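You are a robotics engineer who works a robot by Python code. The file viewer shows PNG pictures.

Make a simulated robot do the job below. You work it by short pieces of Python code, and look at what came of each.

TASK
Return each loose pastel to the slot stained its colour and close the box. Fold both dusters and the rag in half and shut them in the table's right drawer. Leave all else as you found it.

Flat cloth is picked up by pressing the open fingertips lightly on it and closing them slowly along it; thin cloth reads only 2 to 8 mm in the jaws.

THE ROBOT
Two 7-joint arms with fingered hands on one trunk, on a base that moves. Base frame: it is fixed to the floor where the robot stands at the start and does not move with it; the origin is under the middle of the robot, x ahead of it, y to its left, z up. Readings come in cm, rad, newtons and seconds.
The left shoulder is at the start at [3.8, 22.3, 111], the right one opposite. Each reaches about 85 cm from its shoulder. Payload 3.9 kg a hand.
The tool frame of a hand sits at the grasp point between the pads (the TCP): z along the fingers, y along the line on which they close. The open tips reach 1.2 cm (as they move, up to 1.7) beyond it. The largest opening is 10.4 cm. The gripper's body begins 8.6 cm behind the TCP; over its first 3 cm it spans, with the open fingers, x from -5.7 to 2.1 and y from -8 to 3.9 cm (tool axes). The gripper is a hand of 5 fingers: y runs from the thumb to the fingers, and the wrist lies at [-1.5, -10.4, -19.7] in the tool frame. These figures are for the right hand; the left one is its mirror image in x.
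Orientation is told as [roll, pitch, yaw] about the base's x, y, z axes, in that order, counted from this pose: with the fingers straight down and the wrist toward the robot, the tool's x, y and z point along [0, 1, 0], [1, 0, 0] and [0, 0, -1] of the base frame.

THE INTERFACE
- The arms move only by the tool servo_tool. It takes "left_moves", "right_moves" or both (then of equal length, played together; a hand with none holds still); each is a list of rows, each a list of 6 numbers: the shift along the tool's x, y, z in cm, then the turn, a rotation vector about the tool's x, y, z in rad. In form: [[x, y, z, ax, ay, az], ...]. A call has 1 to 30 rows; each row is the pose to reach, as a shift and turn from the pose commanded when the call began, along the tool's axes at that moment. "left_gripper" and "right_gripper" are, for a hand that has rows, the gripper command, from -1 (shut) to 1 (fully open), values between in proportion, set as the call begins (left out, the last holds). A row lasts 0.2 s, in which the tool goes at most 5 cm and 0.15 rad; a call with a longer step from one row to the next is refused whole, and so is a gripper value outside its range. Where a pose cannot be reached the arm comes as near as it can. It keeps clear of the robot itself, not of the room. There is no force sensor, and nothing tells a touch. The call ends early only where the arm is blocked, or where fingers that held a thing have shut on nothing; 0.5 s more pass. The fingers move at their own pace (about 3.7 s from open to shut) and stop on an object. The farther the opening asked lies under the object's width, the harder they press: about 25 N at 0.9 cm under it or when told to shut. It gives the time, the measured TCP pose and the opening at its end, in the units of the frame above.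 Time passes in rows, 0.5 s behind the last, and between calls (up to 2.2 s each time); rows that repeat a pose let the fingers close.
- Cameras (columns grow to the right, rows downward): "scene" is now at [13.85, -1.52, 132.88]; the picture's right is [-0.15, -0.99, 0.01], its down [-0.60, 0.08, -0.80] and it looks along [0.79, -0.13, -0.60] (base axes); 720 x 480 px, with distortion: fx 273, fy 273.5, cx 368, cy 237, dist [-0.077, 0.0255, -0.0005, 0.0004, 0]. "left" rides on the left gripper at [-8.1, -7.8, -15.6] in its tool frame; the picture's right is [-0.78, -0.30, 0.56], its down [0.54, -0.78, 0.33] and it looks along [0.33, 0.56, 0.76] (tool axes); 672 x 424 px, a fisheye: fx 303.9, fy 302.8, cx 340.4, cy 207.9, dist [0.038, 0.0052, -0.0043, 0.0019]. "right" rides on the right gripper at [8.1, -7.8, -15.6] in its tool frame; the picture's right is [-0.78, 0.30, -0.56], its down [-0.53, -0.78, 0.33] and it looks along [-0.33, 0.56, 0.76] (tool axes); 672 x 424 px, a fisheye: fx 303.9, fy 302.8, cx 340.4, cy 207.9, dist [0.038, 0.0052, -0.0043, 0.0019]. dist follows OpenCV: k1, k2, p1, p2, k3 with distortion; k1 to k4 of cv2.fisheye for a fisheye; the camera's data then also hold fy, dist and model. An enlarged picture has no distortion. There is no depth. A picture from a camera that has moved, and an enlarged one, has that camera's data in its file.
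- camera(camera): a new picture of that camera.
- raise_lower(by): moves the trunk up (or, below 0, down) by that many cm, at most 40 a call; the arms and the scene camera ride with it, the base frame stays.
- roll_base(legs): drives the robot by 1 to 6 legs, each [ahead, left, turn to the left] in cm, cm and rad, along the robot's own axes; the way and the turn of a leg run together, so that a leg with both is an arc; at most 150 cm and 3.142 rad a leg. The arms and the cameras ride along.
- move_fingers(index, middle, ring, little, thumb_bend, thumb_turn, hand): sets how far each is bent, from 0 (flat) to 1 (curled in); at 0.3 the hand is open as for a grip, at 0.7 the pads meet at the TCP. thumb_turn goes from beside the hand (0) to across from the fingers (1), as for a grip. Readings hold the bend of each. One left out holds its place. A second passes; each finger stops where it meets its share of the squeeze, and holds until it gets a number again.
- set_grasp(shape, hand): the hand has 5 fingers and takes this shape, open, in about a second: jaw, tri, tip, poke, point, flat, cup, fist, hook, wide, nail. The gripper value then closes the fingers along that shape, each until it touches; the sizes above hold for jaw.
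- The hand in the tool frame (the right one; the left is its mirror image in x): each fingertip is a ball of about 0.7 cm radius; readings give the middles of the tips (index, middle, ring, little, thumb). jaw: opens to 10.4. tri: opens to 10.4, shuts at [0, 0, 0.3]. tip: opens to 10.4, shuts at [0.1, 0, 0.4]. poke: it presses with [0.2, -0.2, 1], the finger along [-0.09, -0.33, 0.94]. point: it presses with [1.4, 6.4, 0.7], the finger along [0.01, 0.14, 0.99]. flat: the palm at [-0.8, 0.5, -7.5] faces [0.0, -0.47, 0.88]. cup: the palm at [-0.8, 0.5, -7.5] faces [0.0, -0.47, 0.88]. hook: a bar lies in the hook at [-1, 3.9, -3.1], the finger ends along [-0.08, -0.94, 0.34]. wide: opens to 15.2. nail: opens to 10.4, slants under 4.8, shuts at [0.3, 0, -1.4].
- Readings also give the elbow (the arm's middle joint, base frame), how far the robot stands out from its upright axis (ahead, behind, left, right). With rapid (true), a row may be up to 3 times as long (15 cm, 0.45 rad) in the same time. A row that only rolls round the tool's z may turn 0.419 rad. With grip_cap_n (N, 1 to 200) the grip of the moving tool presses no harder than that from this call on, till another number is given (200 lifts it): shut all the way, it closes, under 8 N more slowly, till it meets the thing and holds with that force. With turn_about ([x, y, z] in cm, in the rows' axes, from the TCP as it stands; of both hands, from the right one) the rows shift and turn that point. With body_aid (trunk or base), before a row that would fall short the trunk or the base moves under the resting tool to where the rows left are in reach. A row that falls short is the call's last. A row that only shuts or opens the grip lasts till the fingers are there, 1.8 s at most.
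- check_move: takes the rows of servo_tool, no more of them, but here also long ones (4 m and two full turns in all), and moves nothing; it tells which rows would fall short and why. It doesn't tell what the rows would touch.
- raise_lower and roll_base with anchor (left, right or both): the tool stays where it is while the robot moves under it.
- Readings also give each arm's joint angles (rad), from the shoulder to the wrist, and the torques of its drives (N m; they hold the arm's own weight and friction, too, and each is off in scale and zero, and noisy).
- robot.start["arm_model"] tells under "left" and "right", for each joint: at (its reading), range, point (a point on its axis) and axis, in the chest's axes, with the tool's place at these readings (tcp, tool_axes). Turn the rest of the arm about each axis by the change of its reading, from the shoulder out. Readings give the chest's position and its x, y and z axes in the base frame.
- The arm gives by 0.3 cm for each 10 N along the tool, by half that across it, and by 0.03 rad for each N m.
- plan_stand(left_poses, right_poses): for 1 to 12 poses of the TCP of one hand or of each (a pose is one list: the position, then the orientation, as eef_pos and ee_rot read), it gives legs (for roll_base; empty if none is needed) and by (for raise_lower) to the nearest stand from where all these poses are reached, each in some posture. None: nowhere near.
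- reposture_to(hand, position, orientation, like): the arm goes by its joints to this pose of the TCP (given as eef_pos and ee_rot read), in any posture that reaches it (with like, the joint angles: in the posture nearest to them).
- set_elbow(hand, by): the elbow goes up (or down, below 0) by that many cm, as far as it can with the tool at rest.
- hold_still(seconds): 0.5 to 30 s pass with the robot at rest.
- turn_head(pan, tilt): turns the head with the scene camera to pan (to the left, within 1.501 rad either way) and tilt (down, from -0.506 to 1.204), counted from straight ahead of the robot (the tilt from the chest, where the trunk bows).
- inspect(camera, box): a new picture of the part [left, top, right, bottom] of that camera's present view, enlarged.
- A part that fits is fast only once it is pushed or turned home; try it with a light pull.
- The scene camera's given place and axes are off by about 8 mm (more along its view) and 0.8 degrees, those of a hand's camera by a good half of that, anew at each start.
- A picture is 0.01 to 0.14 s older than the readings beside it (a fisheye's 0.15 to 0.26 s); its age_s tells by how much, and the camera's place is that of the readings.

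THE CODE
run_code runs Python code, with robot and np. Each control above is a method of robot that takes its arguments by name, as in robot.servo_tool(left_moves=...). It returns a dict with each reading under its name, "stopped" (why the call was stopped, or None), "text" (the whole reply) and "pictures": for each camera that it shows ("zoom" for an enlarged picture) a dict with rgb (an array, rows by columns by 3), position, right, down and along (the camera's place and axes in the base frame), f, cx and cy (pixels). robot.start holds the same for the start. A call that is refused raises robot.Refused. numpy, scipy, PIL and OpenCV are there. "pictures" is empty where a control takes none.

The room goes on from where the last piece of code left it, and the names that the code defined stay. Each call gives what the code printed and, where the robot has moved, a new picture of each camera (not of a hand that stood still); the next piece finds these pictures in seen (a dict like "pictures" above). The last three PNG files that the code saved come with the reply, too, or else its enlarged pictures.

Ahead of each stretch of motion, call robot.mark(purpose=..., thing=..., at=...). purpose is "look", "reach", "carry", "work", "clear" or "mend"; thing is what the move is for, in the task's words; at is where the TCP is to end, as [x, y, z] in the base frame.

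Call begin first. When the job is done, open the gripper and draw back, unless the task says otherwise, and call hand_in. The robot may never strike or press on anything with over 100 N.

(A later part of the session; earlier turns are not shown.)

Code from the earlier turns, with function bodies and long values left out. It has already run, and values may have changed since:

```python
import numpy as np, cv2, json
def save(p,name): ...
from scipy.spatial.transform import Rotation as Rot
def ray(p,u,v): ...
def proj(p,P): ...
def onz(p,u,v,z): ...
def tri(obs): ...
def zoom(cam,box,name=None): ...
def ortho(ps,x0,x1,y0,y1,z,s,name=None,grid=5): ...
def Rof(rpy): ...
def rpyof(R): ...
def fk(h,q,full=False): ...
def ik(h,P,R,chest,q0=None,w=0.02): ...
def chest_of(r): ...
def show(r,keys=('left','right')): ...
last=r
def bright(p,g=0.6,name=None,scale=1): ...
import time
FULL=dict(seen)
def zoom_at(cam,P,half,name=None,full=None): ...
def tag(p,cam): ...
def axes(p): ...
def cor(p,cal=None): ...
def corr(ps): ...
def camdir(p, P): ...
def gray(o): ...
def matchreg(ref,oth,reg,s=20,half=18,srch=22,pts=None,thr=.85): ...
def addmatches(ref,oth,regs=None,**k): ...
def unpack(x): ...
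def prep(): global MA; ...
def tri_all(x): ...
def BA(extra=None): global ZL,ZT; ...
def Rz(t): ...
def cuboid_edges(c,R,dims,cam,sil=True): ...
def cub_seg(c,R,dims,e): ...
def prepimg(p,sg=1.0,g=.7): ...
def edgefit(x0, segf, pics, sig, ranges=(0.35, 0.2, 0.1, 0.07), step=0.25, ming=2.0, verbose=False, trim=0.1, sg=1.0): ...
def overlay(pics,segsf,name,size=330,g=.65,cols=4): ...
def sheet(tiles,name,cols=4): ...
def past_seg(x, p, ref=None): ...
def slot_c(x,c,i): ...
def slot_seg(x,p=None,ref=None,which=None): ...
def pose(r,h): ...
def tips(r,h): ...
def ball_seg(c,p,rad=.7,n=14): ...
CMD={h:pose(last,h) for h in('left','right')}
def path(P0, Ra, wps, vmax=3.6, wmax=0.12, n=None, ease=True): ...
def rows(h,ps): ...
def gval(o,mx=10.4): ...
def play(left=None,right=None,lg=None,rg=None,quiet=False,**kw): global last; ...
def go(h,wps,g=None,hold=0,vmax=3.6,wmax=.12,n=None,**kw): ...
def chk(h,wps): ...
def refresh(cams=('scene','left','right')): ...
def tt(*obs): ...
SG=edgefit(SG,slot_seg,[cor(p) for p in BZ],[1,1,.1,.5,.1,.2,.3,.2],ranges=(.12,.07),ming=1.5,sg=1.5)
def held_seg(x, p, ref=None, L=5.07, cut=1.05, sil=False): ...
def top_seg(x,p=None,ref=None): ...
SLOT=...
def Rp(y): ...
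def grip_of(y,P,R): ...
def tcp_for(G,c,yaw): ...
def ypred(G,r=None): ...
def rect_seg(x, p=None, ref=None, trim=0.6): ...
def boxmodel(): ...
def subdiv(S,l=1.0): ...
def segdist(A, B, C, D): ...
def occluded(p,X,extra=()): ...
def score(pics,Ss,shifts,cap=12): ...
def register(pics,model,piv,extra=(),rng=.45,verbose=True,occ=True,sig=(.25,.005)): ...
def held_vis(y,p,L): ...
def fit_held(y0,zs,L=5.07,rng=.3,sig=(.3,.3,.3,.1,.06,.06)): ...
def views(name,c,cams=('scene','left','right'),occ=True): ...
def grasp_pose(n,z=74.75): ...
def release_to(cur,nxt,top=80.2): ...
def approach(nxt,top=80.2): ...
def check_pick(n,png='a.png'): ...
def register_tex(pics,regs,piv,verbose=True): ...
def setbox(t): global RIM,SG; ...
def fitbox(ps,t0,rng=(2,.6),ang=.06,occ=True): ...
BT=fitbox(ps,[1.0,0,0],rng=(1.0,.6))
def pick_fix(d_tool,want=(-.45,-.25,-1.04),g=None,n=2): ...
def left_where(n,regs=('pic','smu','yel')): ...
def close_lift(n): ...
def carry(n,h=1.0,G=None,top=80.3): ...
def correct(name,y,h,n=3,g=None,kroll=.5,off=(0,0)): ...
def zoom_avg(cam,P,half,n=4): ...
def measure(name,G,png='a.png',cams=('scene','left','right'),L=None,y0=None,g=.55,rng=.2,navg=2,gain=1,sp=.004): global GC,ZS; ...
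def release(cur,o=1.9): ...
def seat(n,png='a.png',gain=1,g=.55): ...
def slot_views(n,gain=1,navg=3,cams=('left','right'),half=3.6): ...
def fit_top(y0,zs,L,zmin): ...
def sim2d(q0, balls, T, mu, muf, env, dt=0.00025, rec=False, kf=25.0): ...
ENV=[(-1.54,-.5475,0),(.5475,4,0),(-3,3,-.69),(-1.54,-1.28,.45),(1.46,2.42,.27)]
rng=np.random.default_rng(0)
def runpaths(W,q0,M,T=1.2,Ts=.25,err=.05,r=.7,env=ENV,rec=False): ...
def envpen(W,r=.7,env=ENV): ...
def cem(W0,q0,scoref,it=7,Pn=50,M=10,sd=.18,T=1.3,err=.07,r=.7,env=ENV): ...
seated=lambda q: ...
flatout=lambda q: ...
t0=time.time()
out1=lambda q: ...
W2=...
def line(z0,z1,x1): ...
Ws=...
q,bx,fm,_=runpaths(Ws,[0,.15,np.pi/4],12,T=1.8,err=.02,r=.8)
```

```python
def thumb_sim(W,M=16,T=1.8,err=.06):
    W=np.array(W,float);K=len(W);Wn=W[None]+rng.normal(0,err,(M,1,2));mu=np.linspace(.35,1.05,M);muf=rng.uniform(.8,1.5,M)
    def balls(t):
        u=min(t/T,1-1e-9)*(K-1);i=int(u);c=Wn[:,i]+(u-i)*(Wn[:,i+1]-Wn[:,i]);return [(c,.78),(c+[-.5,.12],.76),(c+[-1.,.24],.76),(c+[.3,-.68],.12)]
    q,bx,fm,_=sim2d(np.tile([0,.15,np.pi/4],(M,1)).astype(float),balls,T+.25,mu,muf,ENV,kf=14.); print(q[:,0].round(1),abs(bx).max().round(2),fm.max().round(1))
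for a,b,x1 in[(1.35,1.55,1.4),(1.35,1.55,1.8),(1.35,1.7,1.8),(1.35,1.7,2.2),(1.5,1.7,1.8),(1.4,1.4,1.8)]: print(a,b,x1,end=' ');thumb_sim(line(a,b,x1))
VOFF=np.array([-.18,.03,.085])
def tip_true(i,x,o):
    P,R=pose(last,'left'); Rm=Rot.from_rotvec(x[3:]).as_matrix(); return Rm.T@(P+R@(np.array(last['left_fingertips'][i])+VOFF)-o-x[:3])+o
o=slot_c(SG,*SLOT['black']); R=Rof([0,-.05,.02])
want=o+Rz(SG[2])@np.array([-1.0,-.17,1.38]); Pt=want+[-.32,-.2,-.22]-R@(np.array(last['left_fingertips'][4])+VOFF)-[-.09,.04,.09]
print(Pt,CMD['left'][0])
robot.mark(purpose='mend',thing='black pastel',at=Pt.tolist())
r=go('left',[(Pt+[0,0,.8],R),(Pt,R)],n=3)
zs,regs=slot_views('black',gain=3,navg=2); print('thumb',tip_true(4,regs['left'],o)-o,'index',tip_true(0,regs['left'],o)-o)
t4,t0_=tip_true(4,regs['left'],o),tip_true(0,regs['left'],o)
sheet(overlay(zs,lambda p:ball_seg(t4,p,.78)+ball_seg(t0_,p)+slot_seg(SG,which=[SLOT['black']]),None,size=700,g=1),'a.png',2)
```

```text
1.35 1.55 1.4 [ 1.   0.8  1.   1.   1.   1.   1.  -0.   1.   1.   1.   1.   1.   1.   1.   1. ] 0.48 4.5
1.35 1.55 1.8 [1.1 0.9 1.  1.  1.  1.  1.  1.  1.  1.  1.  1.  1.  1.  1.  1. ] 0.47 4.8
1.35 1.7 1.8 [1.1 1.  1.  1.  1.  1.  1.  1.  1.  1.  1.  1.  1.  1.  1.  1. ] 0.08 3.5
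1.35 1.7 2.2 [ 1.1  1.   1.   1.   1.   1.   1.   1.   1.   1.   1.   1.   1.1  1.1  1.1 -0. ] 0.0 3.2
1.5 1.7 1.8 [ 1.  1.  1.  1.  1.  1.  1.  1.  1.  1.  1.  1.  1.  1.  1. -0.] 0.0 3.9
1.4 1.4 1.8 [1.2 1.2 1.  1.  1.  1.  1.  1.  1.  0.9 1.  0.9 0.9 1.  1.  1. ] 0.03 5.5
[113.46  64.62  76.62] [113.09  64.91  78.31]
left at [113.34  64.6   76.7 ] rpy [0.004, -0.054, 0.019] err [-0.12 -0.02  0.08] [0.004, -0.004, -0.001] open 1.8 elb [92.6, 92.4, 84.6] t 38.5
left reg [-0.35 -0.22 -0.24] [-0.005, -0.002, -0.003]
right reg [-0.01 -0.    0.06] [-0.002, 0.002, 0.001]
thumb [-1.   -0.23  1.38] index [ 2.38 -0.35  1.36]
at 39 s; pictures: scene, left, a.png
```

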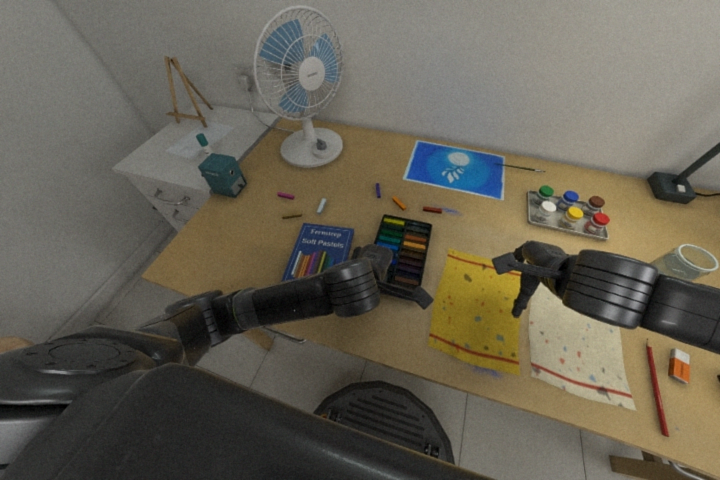

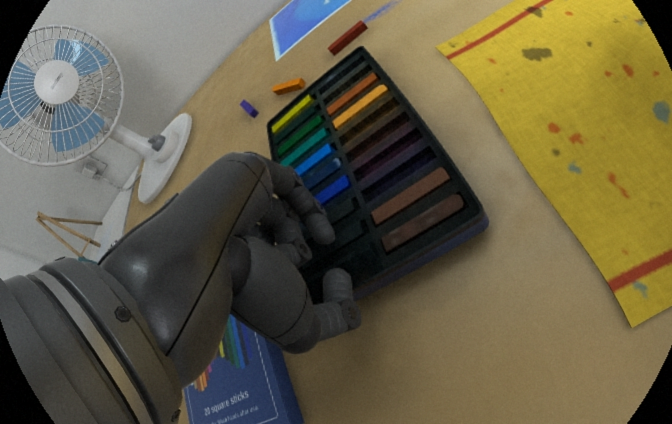

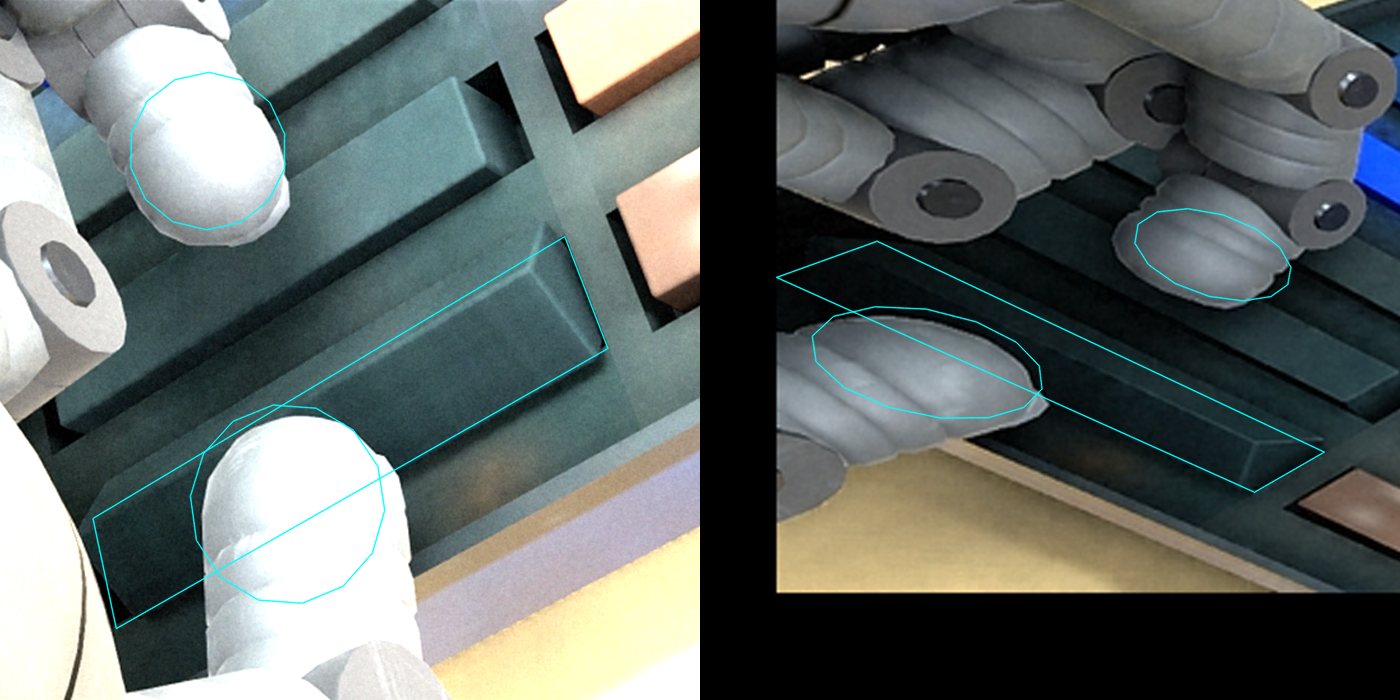

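```python
P,R=CMD['left']
robot.mark(purpose='mend',thing='black pastel',at=(P+[3,0,1.5]).tolist())
r=play(left=[(P+[dx,0,dz],R) for dx,dz in[(.4,0),(.8,.08),(1.2,.22),(1.6,.34),(2.0,.42),(2.4,.45),(2.8,.5),(3.0,1.5)]])
zs,regs=slot_views('black',gain=3,navg=2,half=4.5); print('thumb',tip_true(4,regs['left'],o)-o)
sheet(overlay(zs,lambda p:slot_seg(SG,which=[SLOT['black'],(1,8)]),None,size=700,g=.9),'a.png',2)
```

```text
left at [116.39  64.68  78.19] rpy [0.003, -0.052, 0.021] err [-0.07  0.06  0.07] [0.003, -0.002, 0.001] open 1.8 elb [94.5, 91.7, 85.3] t 40.5
left reg [-0.09  0.44  0.45] [-0.004, -0.0, -0.001]
right reg [-0.02 -0.    0.03] [-0.002, 0.003, 0.001]
thumb [ 1.79 -0.81  2.18]
at 41 s; pictures: scene, left, a.png
```

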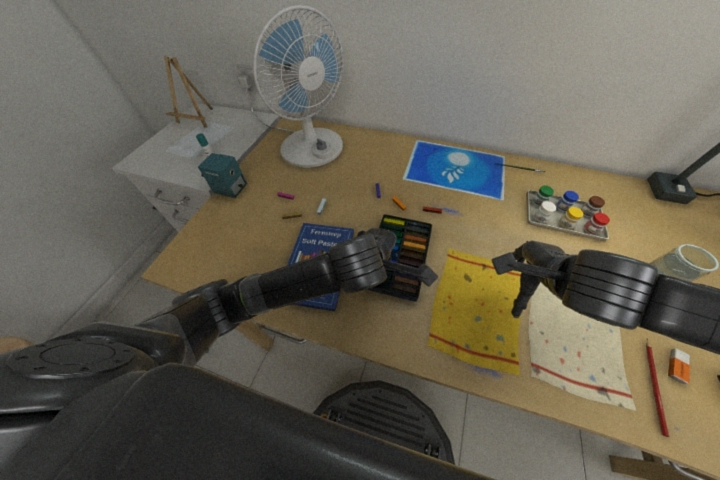

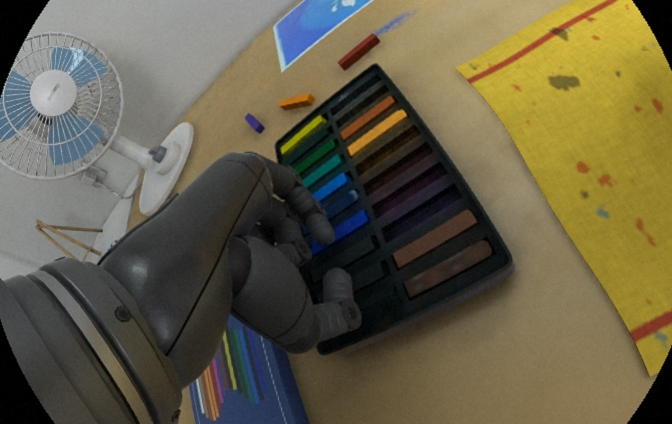

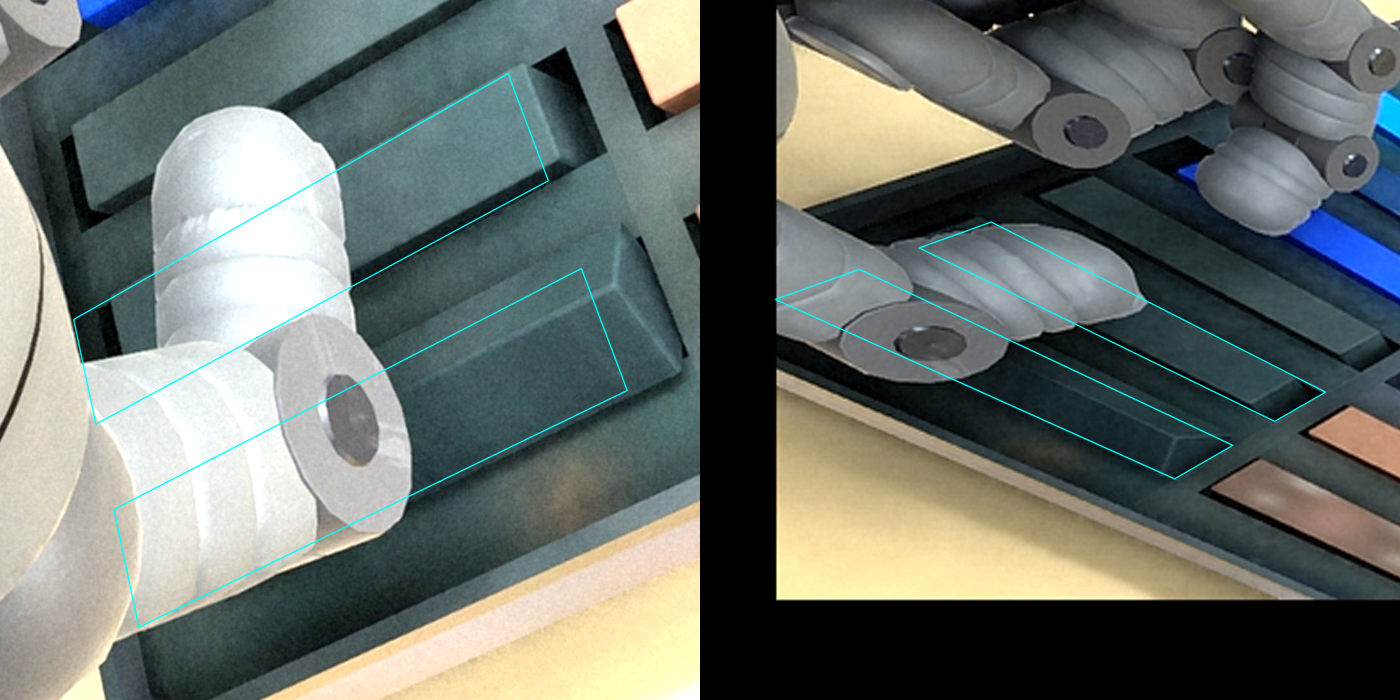

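```python
def register(pics,model,piv,extra=(),rng=.45,verbose=True,occ=True,sig=(.25,.005)):
    ps=[cor(p) for p in pics]; S=subdiv(model); piv=np.array(piv,float)
    if occ: S=S[~(occluded(ps[0],S[:,0],extra)|occluded(ps[0],S[:,1],extra))]
    if pics[0]['cam']=='left':
        g=np.arange(-.42,.421,.06); sh=np.array([[i,j,k] for i in g for j in g for k in g])+[-.17,-.15,-.12]
    else:
        g=np.arange(-.15,.151,.05); sh=np.array([[i,j,k] for i in g for j in g for k in g])
    for p in ps:
        im=prepimg(p,3.0); p['_g']=(cv2.Sobel(im,cv2.CV_32F,1,0)/4,cv2.Sobel(im,cv2.CV_32F,0,1)/4)
    sc=score(ps,[S]*len(ps),sh,cap=5); t0=sh[sc.argmax()]
    def segf(x,p,ref): return (S-piv)@Rot.from_rotvec(x[3:]).as_matrix().T+piv+x[:3]
    x=edgefit(np.r_[t0+1e-3,1e-4,1e-4,1e-4],segf,ps,[sig[0]]*3+[sig[1]]*3,ranges=(.1,.08,.06,.05),verbose=verbose,ming=1.5,sg=1.5,step=.3)
    if verbose: print(pics[0]['cam'],'reg',t0,x[:3],x[3:].round(4).tolist())
    Rm=Rot.from_rotvec(x[3:]).as_matrix()
    def apply(p):
        q=cor(p); q['position']=Rm.T@(q['position']-piv-x[:3])+piv
        for k in('right','down','along'): q[k]=Rm.T@q[k]
        return q
    return apply,x
zs,regs=slot_views('black',gain=3,navg=3,half=4); print('thumb',tip_true(4,regs['left'],o)-o)
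for ro in(.65,.785,.92):
    y,sf,sc=fit_top(np.r_[o+[0,-.15,.14],SG[2]+np.pi/2,0,ro],zs,5.03,o[2]); print(ro,y[:3]-o,y[3:].round(3),round(sc,3))
sheet(overlay(zs,lambda p:sf(p)+slot_seg(SG,which=[SLOT['black'],(1,8)]),None,size=700,g=.9),'a.png',2)
```

```text
left reg [-0.08 -0.17  0.43] [-0.006, -0.002, -0.002]
right reg [-0.02 -0.    0.03] [-0.002, 0.003, 0.001]
thumb [ 1.78 -0.2   2.2 ]
0.65 [ 0.03 -0.16  0.18] [1.57 0.01 0.74] 0.46
0.785 [ 0.04 -0.19  0.14] [1.56 0.04 0.74] 0.452
0.92 [ 0.04 -0.18  0.15] [1.56 0.03 0.74] 0.456
at 41 s; pictures: a.png
```

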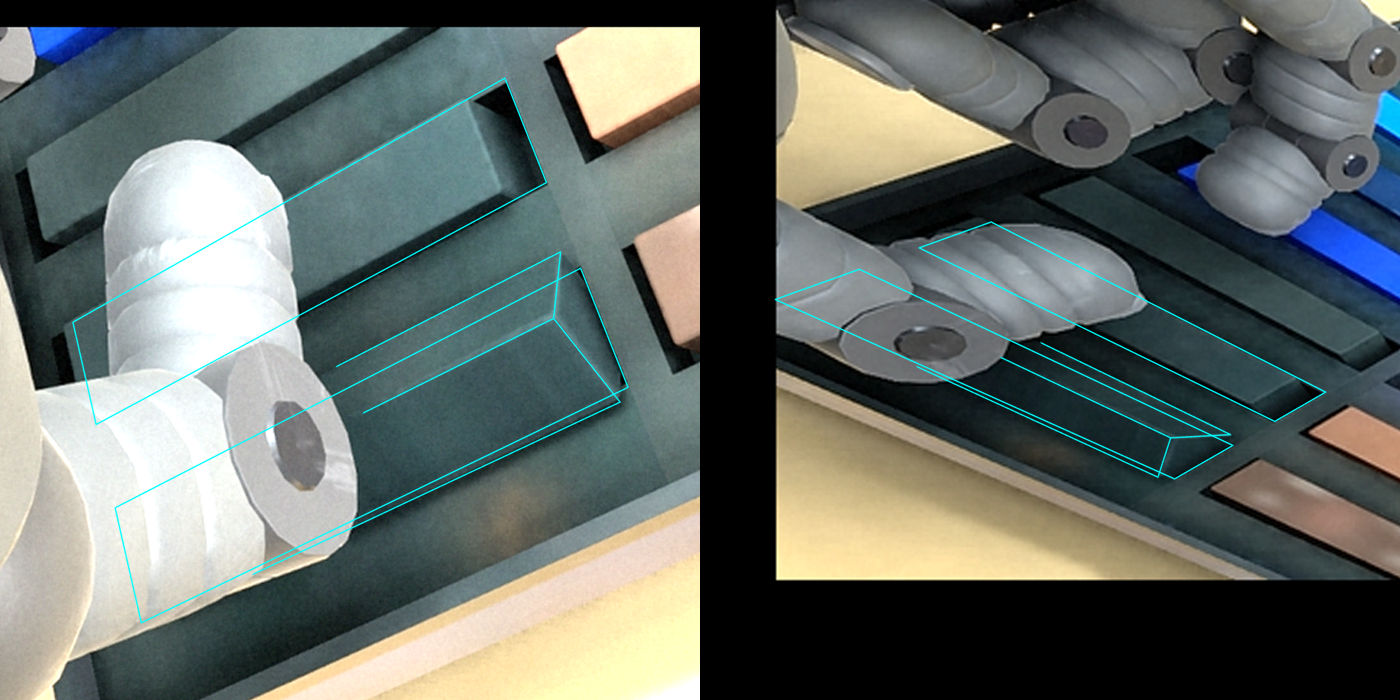

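```python
last=robot.hold_still(seconds=.5)
zs,regs=slot_views('black',gain=1.5,navg=2,half=5); t4,t0_=tip_true(4,regs['left'],o),tip_true(0,regs['left'],o); print('thumb',t4-o,'index',t0_-o,last['left_eef_pos'],last['left_fingertips'][::4])
sheet(overlay(zs,lambda p:ball_seg(t4,p,.78)+ball_seg(t0_,p)+slot_seg(SG,which=[SLOT['black']]),None,size=800,g=.8),'a.png',2)
```

```text
left reg [-0.24 -0.16 -0.19] [-0.006, -0.0, -0.002]
right reg [-0.02  0.01  0.03] [-0.002, 0.002, 0.001]
thumb [ 1.92 -0.21  2.8 ] index [ 5.29 -0.33  2.78] [116.36, 64.68, 78.17] [[-0.34, 1.68, -1.34], [-0.14, -1.69, -1.53]]
at 41 s; pictures: scene, a.png
```

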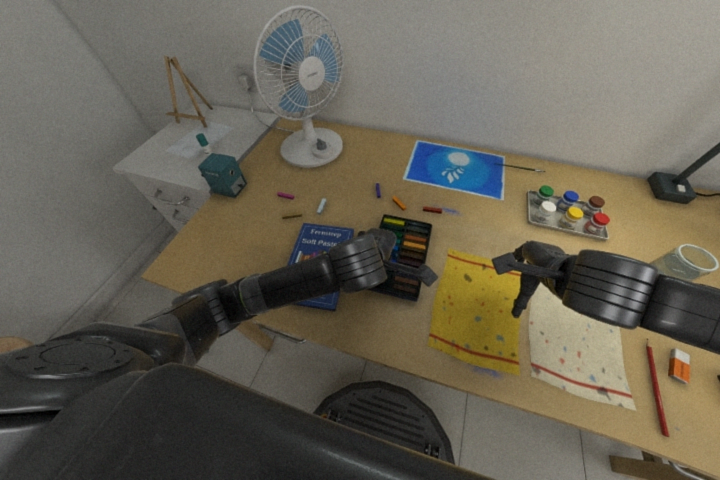

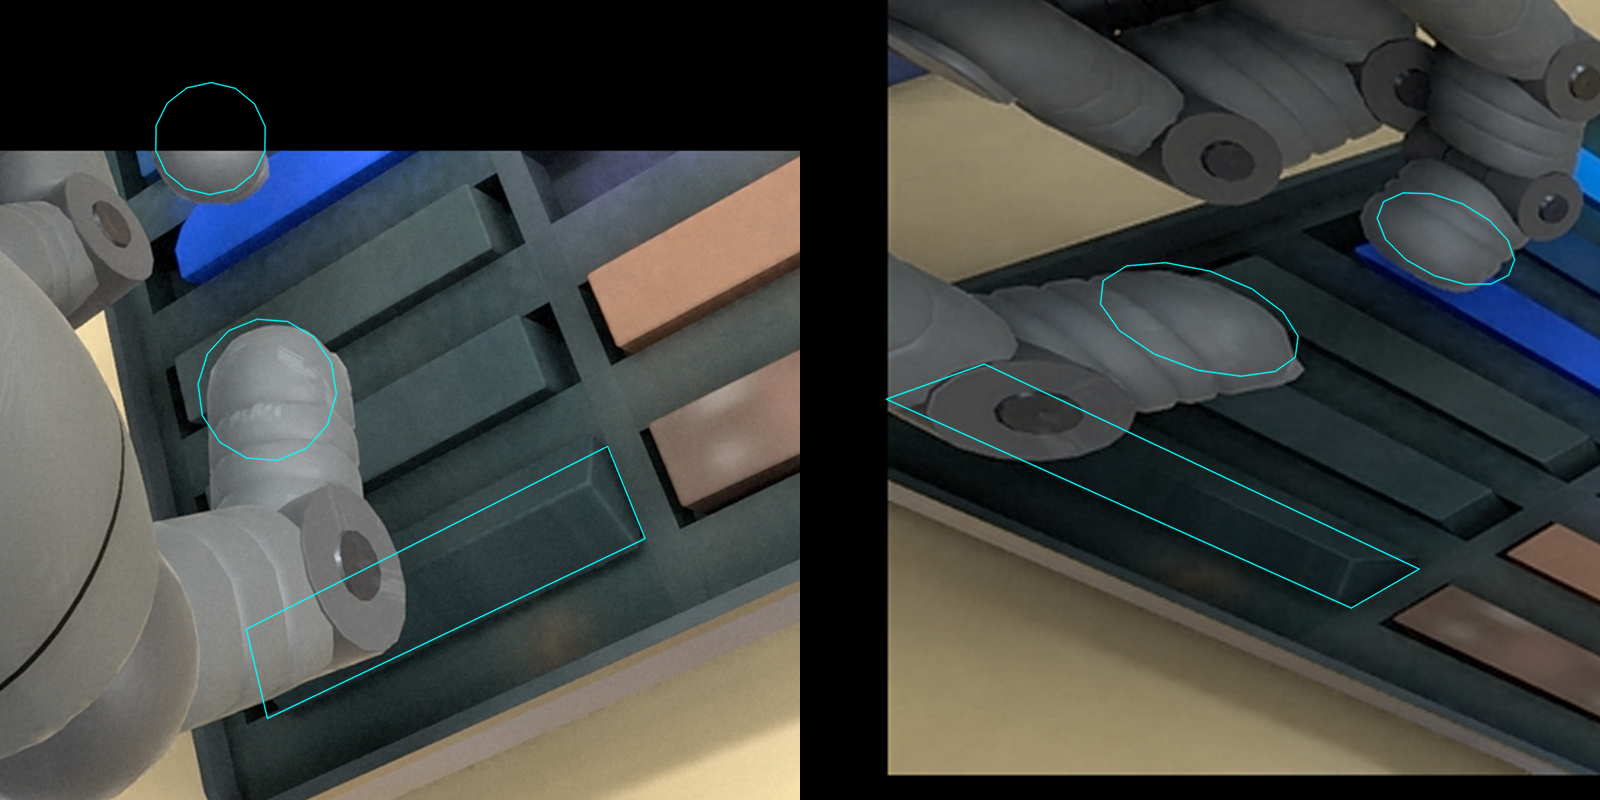

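```python
def settle():
    global last
    last=robot.hold_still(seconds=.5)
P,R=CMD['left']; B=P-np.array([1.92,0,2.8])
robot.mark(purpose='mend',thing='black pastel',at=(B+[1.9,0,2.4]).tolist())
r=play(left=[(B+[dx,0.03,dz],R) for dx,dz in[(1.0,2.6),(-.4,2.2),(-1.05,1.7),(-1.0,1.3),(-.6,1.27),(-.2,1.3),(.2,1.37),(.6,1.43),(1.0,1.47),(1.4,1.5),(1.8,1.55),(1.95,2.4)]])
settle()
zs,regs=slot_views('black',gain=3,navg=2,half=4.5); print('thumb',tip_true(4,regs['left'],o)-o)
sheet(overlay(zs,lambda p:slot_seg(SG,which=[SLOT['black'],(1,8)]),None,size=700,g=.9),'a.png',2)
```

```text
left at [116.37  64.67  77.78] rpy [0.003, -0.052, 0.021] err [-0.12  0.02  0.06] [0.003, -0.002, 0.001] open 1.8 elb [94.5, 91.8, 85.3] t 43.8
left reg [-0.13 -0.14 -0.18] [-0.006, -0.001, -0.004]
right reg [0.09 0.01 0.04] [-0.003, 0.003, -0.001]
thumb [ 1.7  -0.46  2.37]
at 44 s; pictures: scene, left, a.png
```

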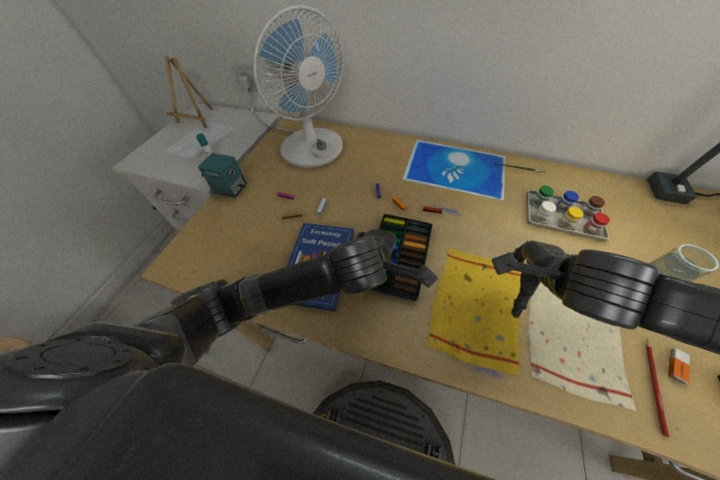

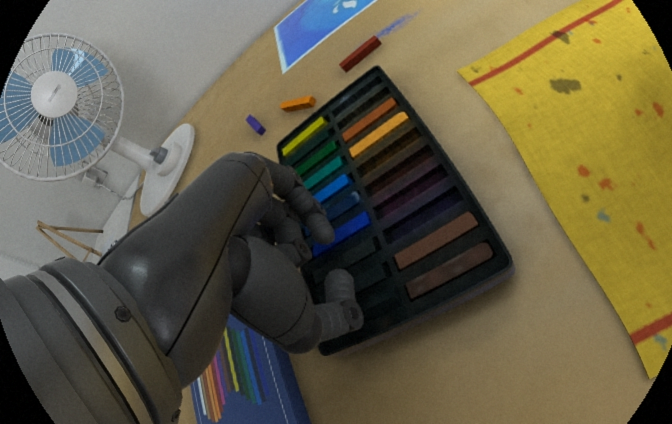

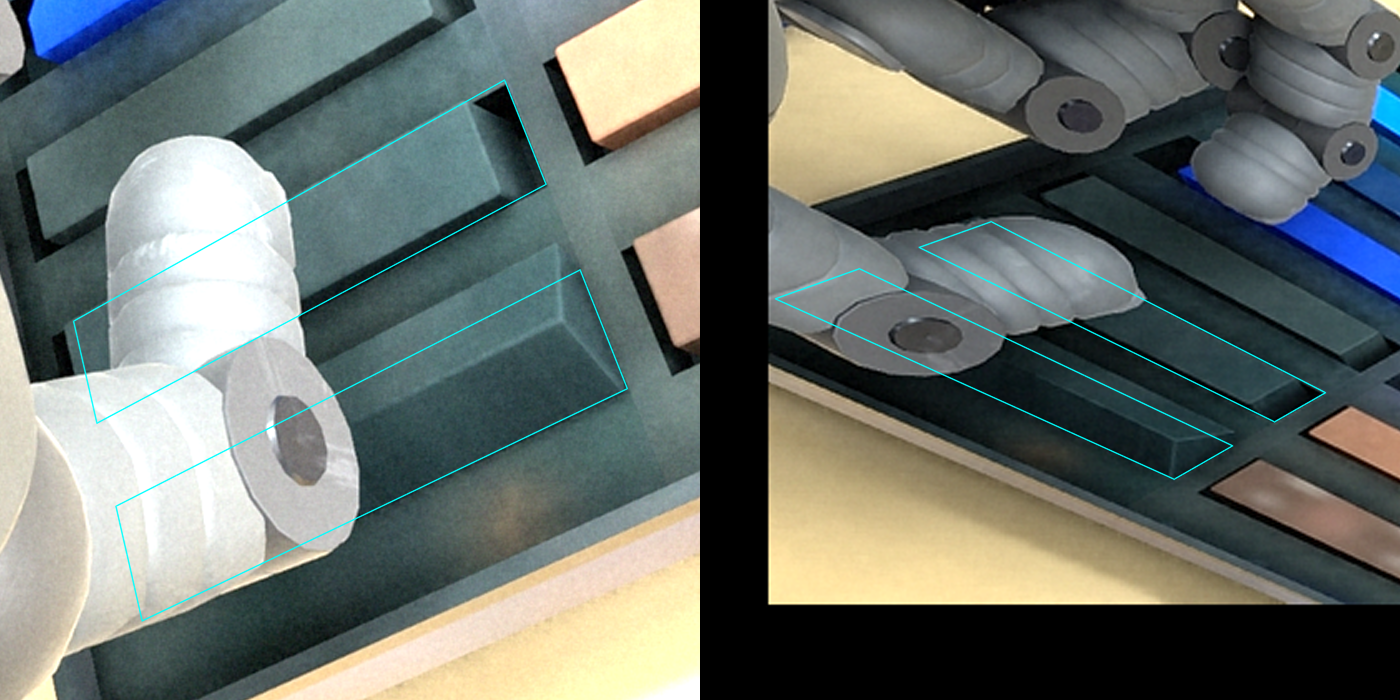

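```python
def rebox(t0=None,rng=(.3,.3),ang=.02):
    global BT
    refresh()
    pr=[FULL['right']]+[zoom_at('right',P,h) for P,h in[((121,43,75),8),((110,43,75),8),((122,61,77),9),((140,51,75),3)]]
    apr,xr=register_tex(pr,['yel','smu','pic'],[121,61,77],verbose=False)
    psn=[FULL['scene']]+[zoom_at('scene',P,h) for P,h in[((116,43,75),12),((122,61.5,77),11),((158,50,75),10)]]
    aps,xs=register_tex(psn,['yel','pic'],[121,61,77],verbose=False)
    ps=[apr(pr[3]),aps(psn[2])]; BT=fitbox(ps,BT if t0 is None else t0,rng=rng,ang=ang); return ps
ps=rebox(); o=slot_c(SG,*SLOT['black'])
def black_state(rolls=(.785,),c=(0,-.15,.14),half=4):
    settle(); zs,regs=slot_views('black',gain=3,navg=3,half=half); t4=tip_true(4,regs['left'],o); print('thumb',t4-o,last['left_fingertips'][::4],last['left_joint torques'])
    res=[]
    for ro in rolls:
        y,sf,sc=fit_top(np.r_[o+c,SG[2]+np.pi/2,0,ro],zs,5.03,o[2]); res.append((sc,y,sf)); print(ro,y[:3]-o,y[3:].round(3),round(sc,3))
    sheet(overlay(zs,lambda p:slot_seg(SG,which=[SLOT['black']])+ball_seg(t4,p,.05,3),None,size=800,g=.9),'a.png',2); return zs,res,t4
zs,res,t4=black_state()
P,R=CMD['left']; B=P-(t4-o)+[0,-.17,0]
robot.mark(purpose='mend',thing='black pastel',at=(B+[.1,0,1.25]).tolist())
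r=play(left=[(B+[dx,0,dz],R) for dx,dz in[(.8,2.3),(-.4,2.1),(-1.05,1.7),(-1.0,1.25),(-.65,1.2),(-.3,1.22),(0.05,1.27)]])
zs,res,t4=black_state(rolls=(.785,1.0,1.2),c=(.1,-.15,.3))
```

```text
n [555, 335] med [0.012, 0.014]
box 0.81 [1.395, 0.265, -0.002]
left reg [-0.25 -0.14 -0.17] [-0.004, -0.001, -0.003]
right reg [-0.02  0.    0.03] [-0.002, 0.003, 0.001]
thumb [ 1.69 -0.47  2.35] [[-0.34, 1.68, -1.34], [-0.36, -1.82, -1.49]] [9.47, 1.71, 3.71, 4.67, -0.67, 0.47, 0.03]
0.785 [ 0.06 -0.25  0.27] [1.57 0.01 0.59] 0.577
left at [114.74  64.96  76.74] rpy [0.003, -0.052, 0.021] err [-0.11  0.02  0.1 ] [0.003, -0.002, 0.001] open 1.84 elb [93.0, 92.5, 84.8] t 46.6
left reg [ 0.3  -0.15 -0.19] [-0.004, -0.002, -0.009]
right reg [-0.2  -0.21 -0.24] [-0.022, -0.001, 0.007]
thumb [-0.3  -0.04  1.38] [[-0.34, 1.68, -1.34], [-0.27, -1.64, -1.53]] [8.81, 1.87, 3.65, 4.85, -0.66, 0.42, 0.04]
0.785 [ 0.03 -0.27  0.5 ] [ 1.58 -0.02  0.85] 0.495
1.0 [-0.17 -0.48  0.67] [1.55 0.06 1.18] 0.542
1.2 [ 0.08 -0.29  0.44] [1.56 0.01 0.83] 0.491
at 47 s; pictures: scene, left, a.png
```

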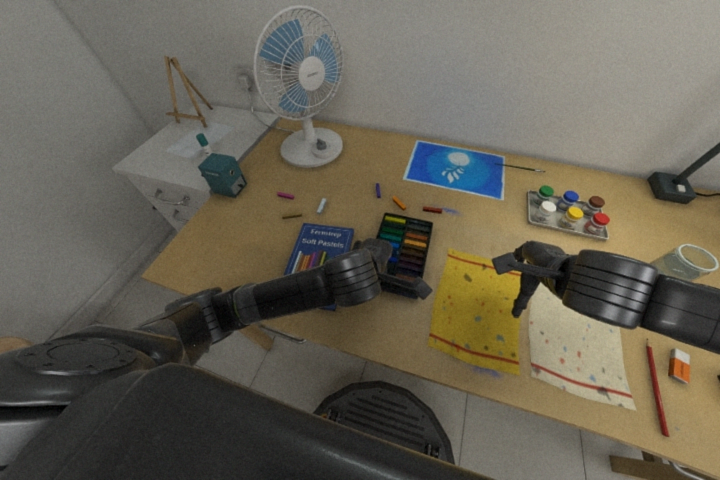

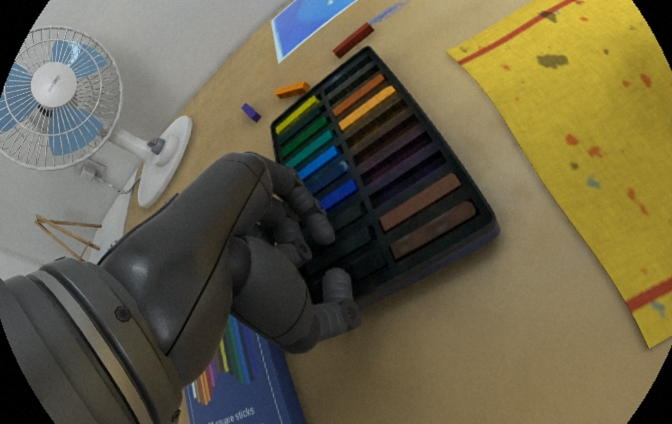

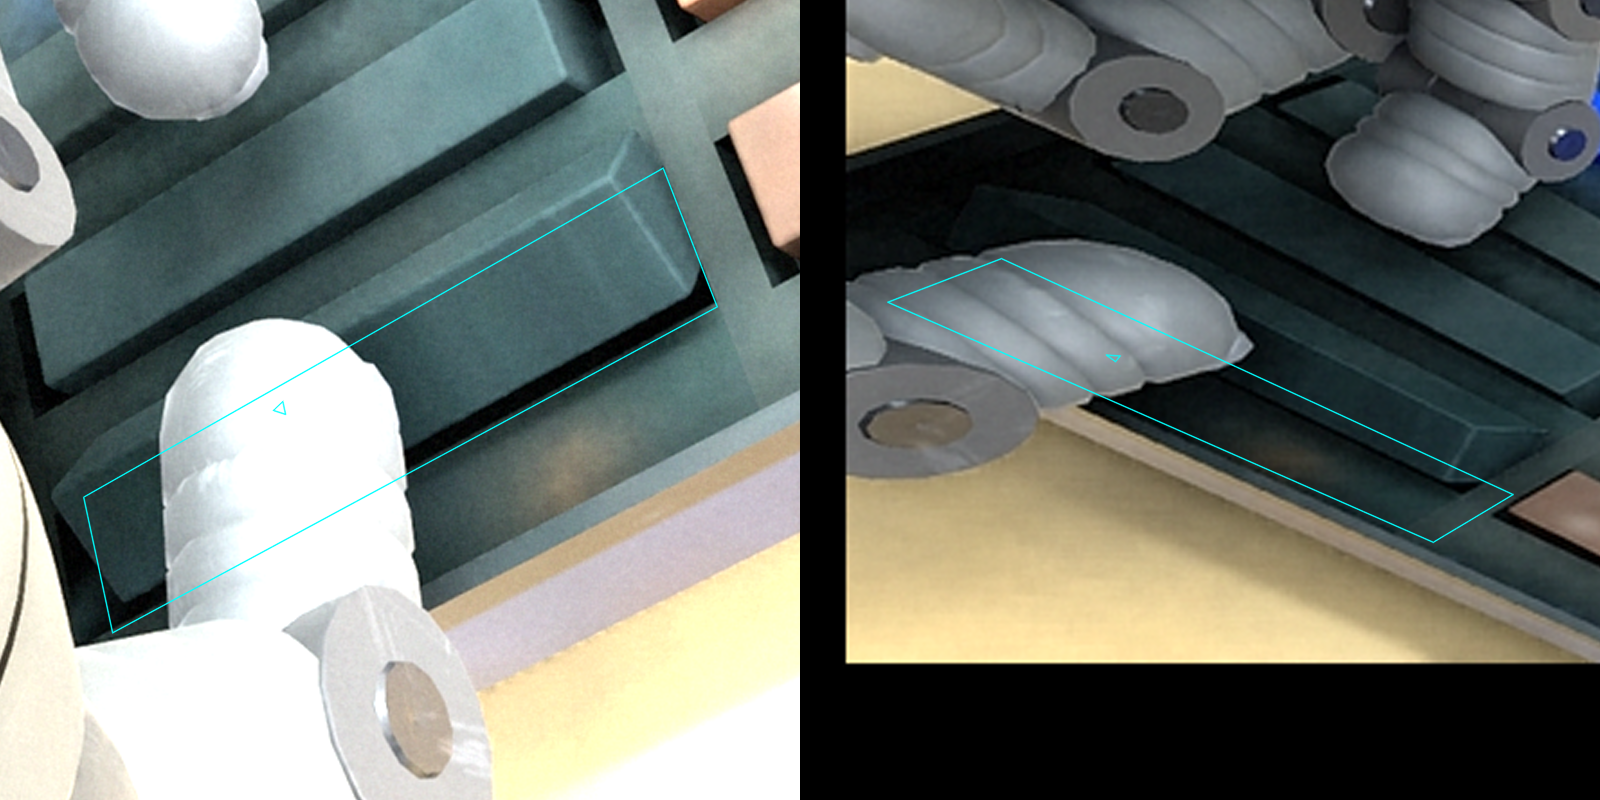

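```python
ps=rebox(BT+[.5,0,0],rng=(.4,.3)); o=slot_c(SG,*SLOT['black'])
zs,regs=slot_views('black',gain=3,navg=3,half=4); t4=tip_true(4,regs['left'],o); print('thumb',t4-o)
res=[]
for ro in(.6,.785,1.0,1.2):
    y,sf,sc=fit_top(np.r_[o+[.05,-.15,.25],SG[2]+np.pi/2,0,ro],zs,5.03,o[2]); res.append((sc,y,sf)); print(ro,y[:3]-o,y[3:].round(3),round(sc,3))
sc,y,sf=max(res,key=lambda t:t[0])
sheet(overlay(zs,lambda p:sf(p)+slot_seg(SG,which=[SLOT['black']]),None,size=800,g=.9),'a.png',2)
```

```text
n [584, 421] med [0.013, 0.015]
box 0.81 [1.935, 0.195, -0.009]
left reg [-0.26 -0.14 -0.19] [-0.004, -0.001, -0.002]
right reg [-0.04 -0.01  0.04] [-0.003, 0.003, 0.003]
thumb [-0.3  -0.03  1.38]
0.6 [ 0.16 -0.2   0.27] [ 1.57 -0.01  0.85] 0.557
0.785 [ 0.16 -0.2   0.27] [ 1.57 -0.01  0.85] 0.557
1.0 [ 0.16 -0.2   0.27] [ 1.57 -0.01  0.85] 0.557
1.2 [ 0.2  -0.18  0.27] [ 1.56 -0.01  0.79] 0.598
at 47 s; pictures: a.png
```

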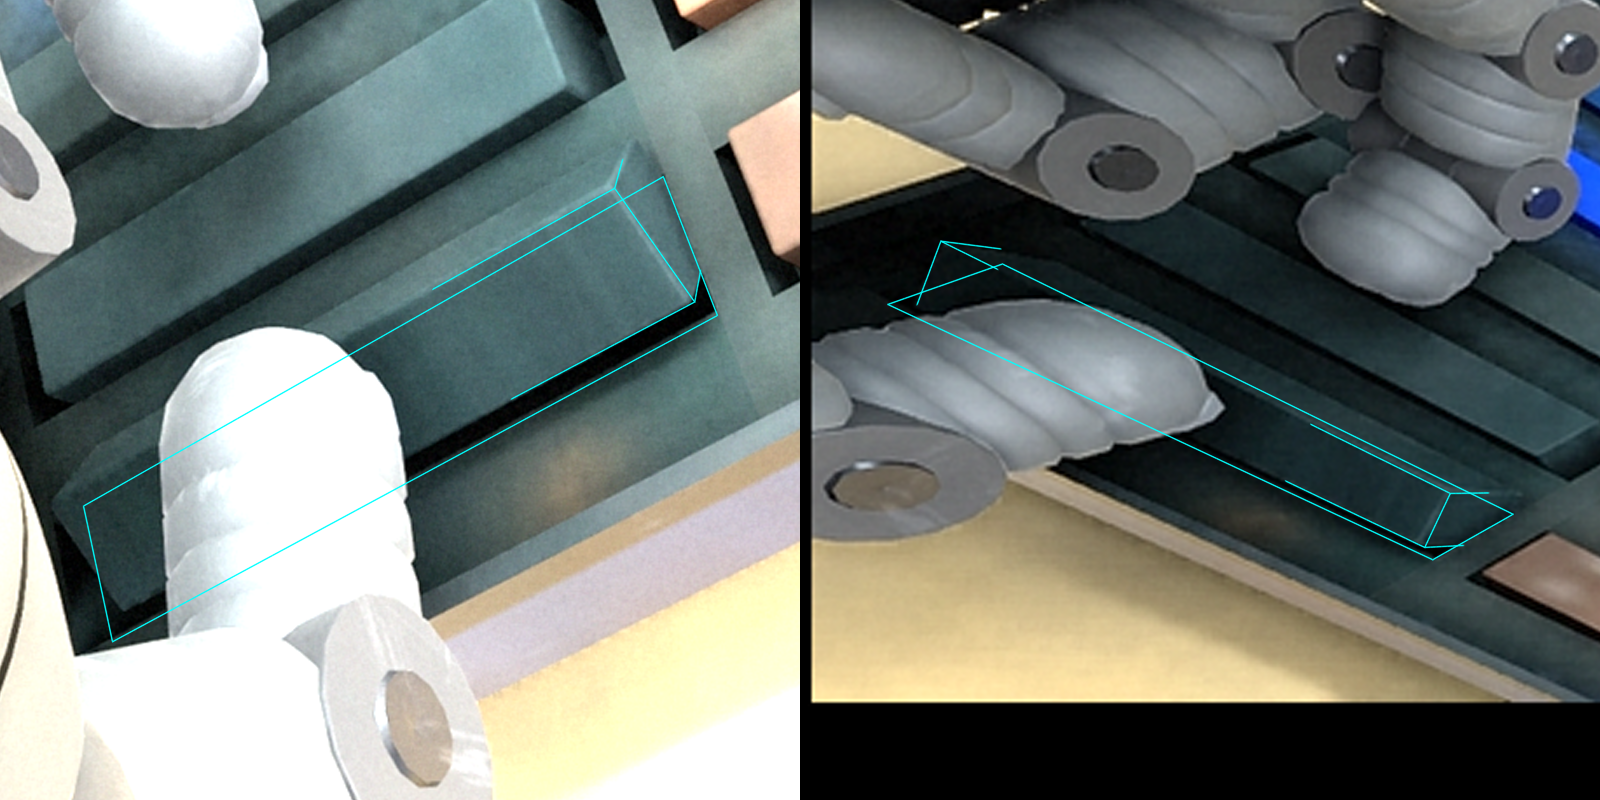

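```python
def step(dxz,rolls,c):
    global o
    P,R=CMD['left']; play(left=[(P+[dx,0,dz],R) for dx,dz in dxz]); settle()
    rebox(BT+[.15,0,0],rng=(.3,.15),ang=.01); o=slot_c(SG,*SLOT['black'])
    zs,regs=slot_views('black',gain=3,navg=3,half=4); t4=tip_true(4,regs['left'],o); print('thumb',t4-o,last['left_fingertips'][::4])
    res=[]
    for ro in rolls:
        y,sf,sc=fit_top(np.r_[o+c,SG[2]+np.pi/2,0,ro],zs,5.03,o[2]); res.append((sc,y,sf)); print(ro,y[:3]-o,y[3:].round(3),round(sc,3))
    sheet(overlay(zs,lambda p:slot_seg(SG,which=[SLOT['black']]),None,size=800,g=.9),'a.png',2); return zs,res
zs,res=step([(.15,.1),(.35,.18)],(.9,1.1,1.3),[.25,-.2,.36])
```

```text
left at [115.07  65.    76.95] rpy [0.003, -0.052, 0.021] err [-0.13  0.06  0.13] [0.003, -0.002, 0.001] open 1.84 elb [93.2, 92.4, 84.9] t 48.1
  n [579, 400] med [0.014, 0.014]
box 0.81 [1.934, 0.195, -0.009]
left reg [-0.27 -0.16 -0.19] [-0.004, -0.001, -0.002]
right reg [-0.04 -0.01  0.04] [-0.003, 0.003, 0.003]
thumb [ 0.03 -0.02  1.57] [[-0.34, 1.68, -1.34], [-0.27, -1.64, -1.53]]
0.9 [ 0.08 -0.45  0.5 ] [1.56 0.02 1.1 ] 0.377
1.1 [ 0.31  0.   -0.19] [ 1.6  -0.01  1.26] 0.388
1.3 [ 0.39 -0.01 -0.31] [1.56 0.02 1.31] 0.432
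at 49 s; pictures: scene, left, a.png
```

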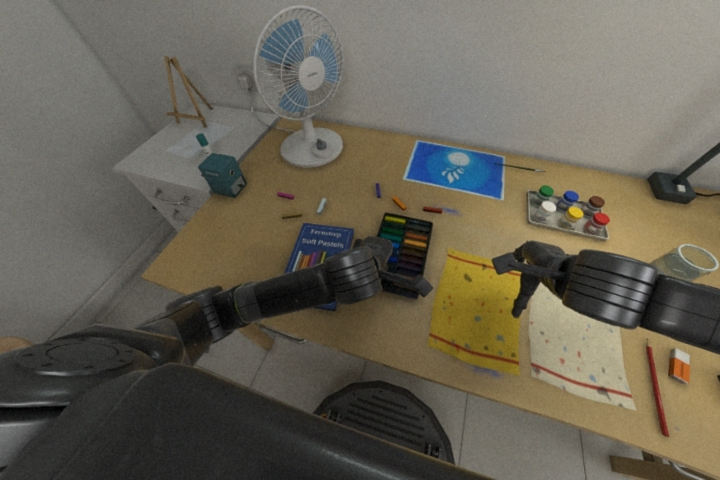

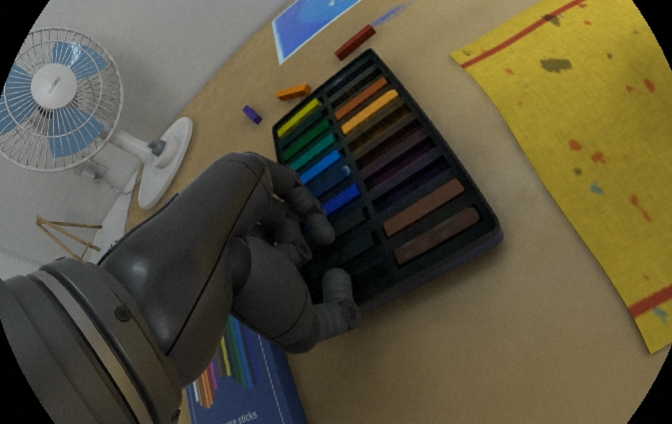

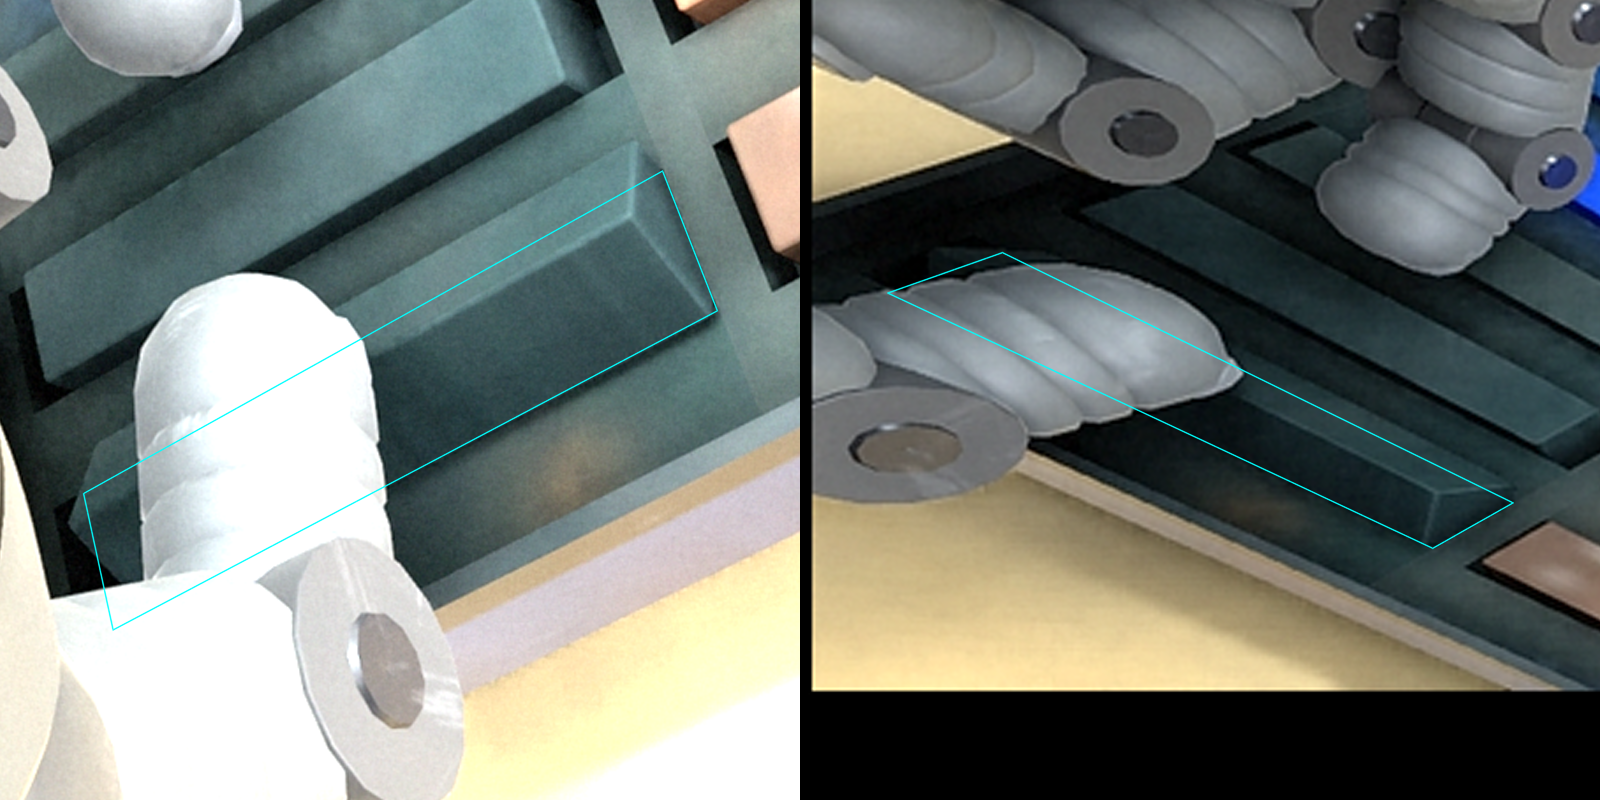

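```python
for ro in(.5,.6,.7):
    y,sf,sc=fit_top(np.r_[o+[.07,-.2,.17],SG[2]+np.pi/2,0,ro],zs,5.03,o[2]); print(ro,y[:3]-o,y[3:].round(3),round(sc,3))
sheet(overlay(zs,lambda p:sf(p),None,size=700,g=.9),'a.png',2)
def rest(ro):
    w=1.095; low=np.array([-.5475+w*np.cos(ro)**2,-w*np.sin(ro)*np.cos(ro)]); c,s=np.cos(ro),np.sin(ro)
    return np.r_[low-np.array([.4775*c-.4775*s,-.4775*s-.4775*c]),-ro]
def pivot(q,phi,E=(.5475,0)):
    d=q[:2]-E;c,s=np.cos(phi),np.sin(phi); return np.r_[np.array(E)+[c*d[0]+s*d[1],-s*d[0]+c*d[1]],q[2]-phi]
mus=np.array([.2,.3,.4,.5,.6,.7,.8,1.0,1.2])
for ro in(.74,.59):
  for ph in(15,25,35,45,56,70):
    q0=np.tile(pivot(rest(ro),np.radians(ph)),(len(mus),1))
    q,_,_,_=sim2d(q0,lambda t:[(np.tile([0,9.],(len(mus),1)),.1)],.6,mus,mus,ENV); print(ro,ph,(-q[:,2]).round(2),q[:,1].round(1))
```

```text
0.5 [ 0.08 -0.21  0.17] [ 1.56 -0.    0.64] 0.592
0.6 [ 0.07 -0.2   0.18] [1.56 0.01 0.64] 0.543
0.7 [ 0.07 -0.2   0.18] [1.56 0.01 0.64] 0.545
0.74 15 [0.78 0.77 0.77 0.78 0.78 0.77 0.77 0.76 0.75] [0.1 0.1 0.1 0.1 0.1 0.1 0.1 0.1 0.1]
0.74 25 [0.8  0.79 0.79 0.8  0.8  0.78 0.77 0.76 0.76] [0.1 0.1 0.1 0.1 0.1 0.1 0.1 0.1 0.1]
0.74 35 [0.81 0.8  0.8  0.81 0.81 0.82 0.8  0.76 0.76] [0.1 0.1 0.1 0.1 0.1 0.1 0.1 0.1 0.1]
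0.74 45 [0.84 0.82 0.82 0.83 0.81 0.79 0.79 0.78 0.77] [0.1 0.1 0.1 0.1 0.1 0.1 0.1 0.1 0.1]
0.74 56 [0.87 0.87 0.82 0.8  0.75 0.71 0.67 0.65 0.66] [0.1 0.1 0.1 0.1 0.1 0.1 0.1 0.1 0.1]
0.74 70 [-3.14 -2.35 -0.84 -0.75 -0.72 -0.63 -0.   -0.    0.56] [-0.2  0.1  0.1  0.1  0.1  0.1 -0.2 -0.2  0.2]
0.59 15 [0.78 0.73 0.7  0.68 0.67 0.65 0.64 0.63 0.62] [0.1 0.1 0.1 0.1 0.1 0.1 0.1 0.1 0.1]
0.59 25 [0.8  0.76 0.74 0.71 0.7  0.68 0.67 0.64 0.62] [0.1 0.1 0.1 0.1 0.1 0.1 0.1 0.1 0.1]
0.59 35 [0.84 0.78 0.76 0.73 0.71 0.69 0.68 0.64 0.62] [0.1 0.1 0.1 0.1 0.1 0.1 0.1 0.1 0.1]
0.59 45 [0.84 0.81 0.78 0.75 0.73 0.7  0.68 0.64 0.61] [0.1 0.1 0.1 0.1 0.1 0.1 0.1 0.1 0.1]
0.59 56 [0.85 0.82 0.79 0.76 0.73 0.71 0.68 0.64 0.63] [0.1 0.1 0.1 0.1 0.1 0.1 0.1 0.1 0.1]
0.59 70 [-3.14 -3.14 -2.32 -2.31 -2.4  -1.57 -1.57 -0.84 -1.57] [-0.2 -0.2  0.1  0.1  0.1 -0.2 -0.2  0.1 -0.2]
at 49 s; pictures: a.png
```

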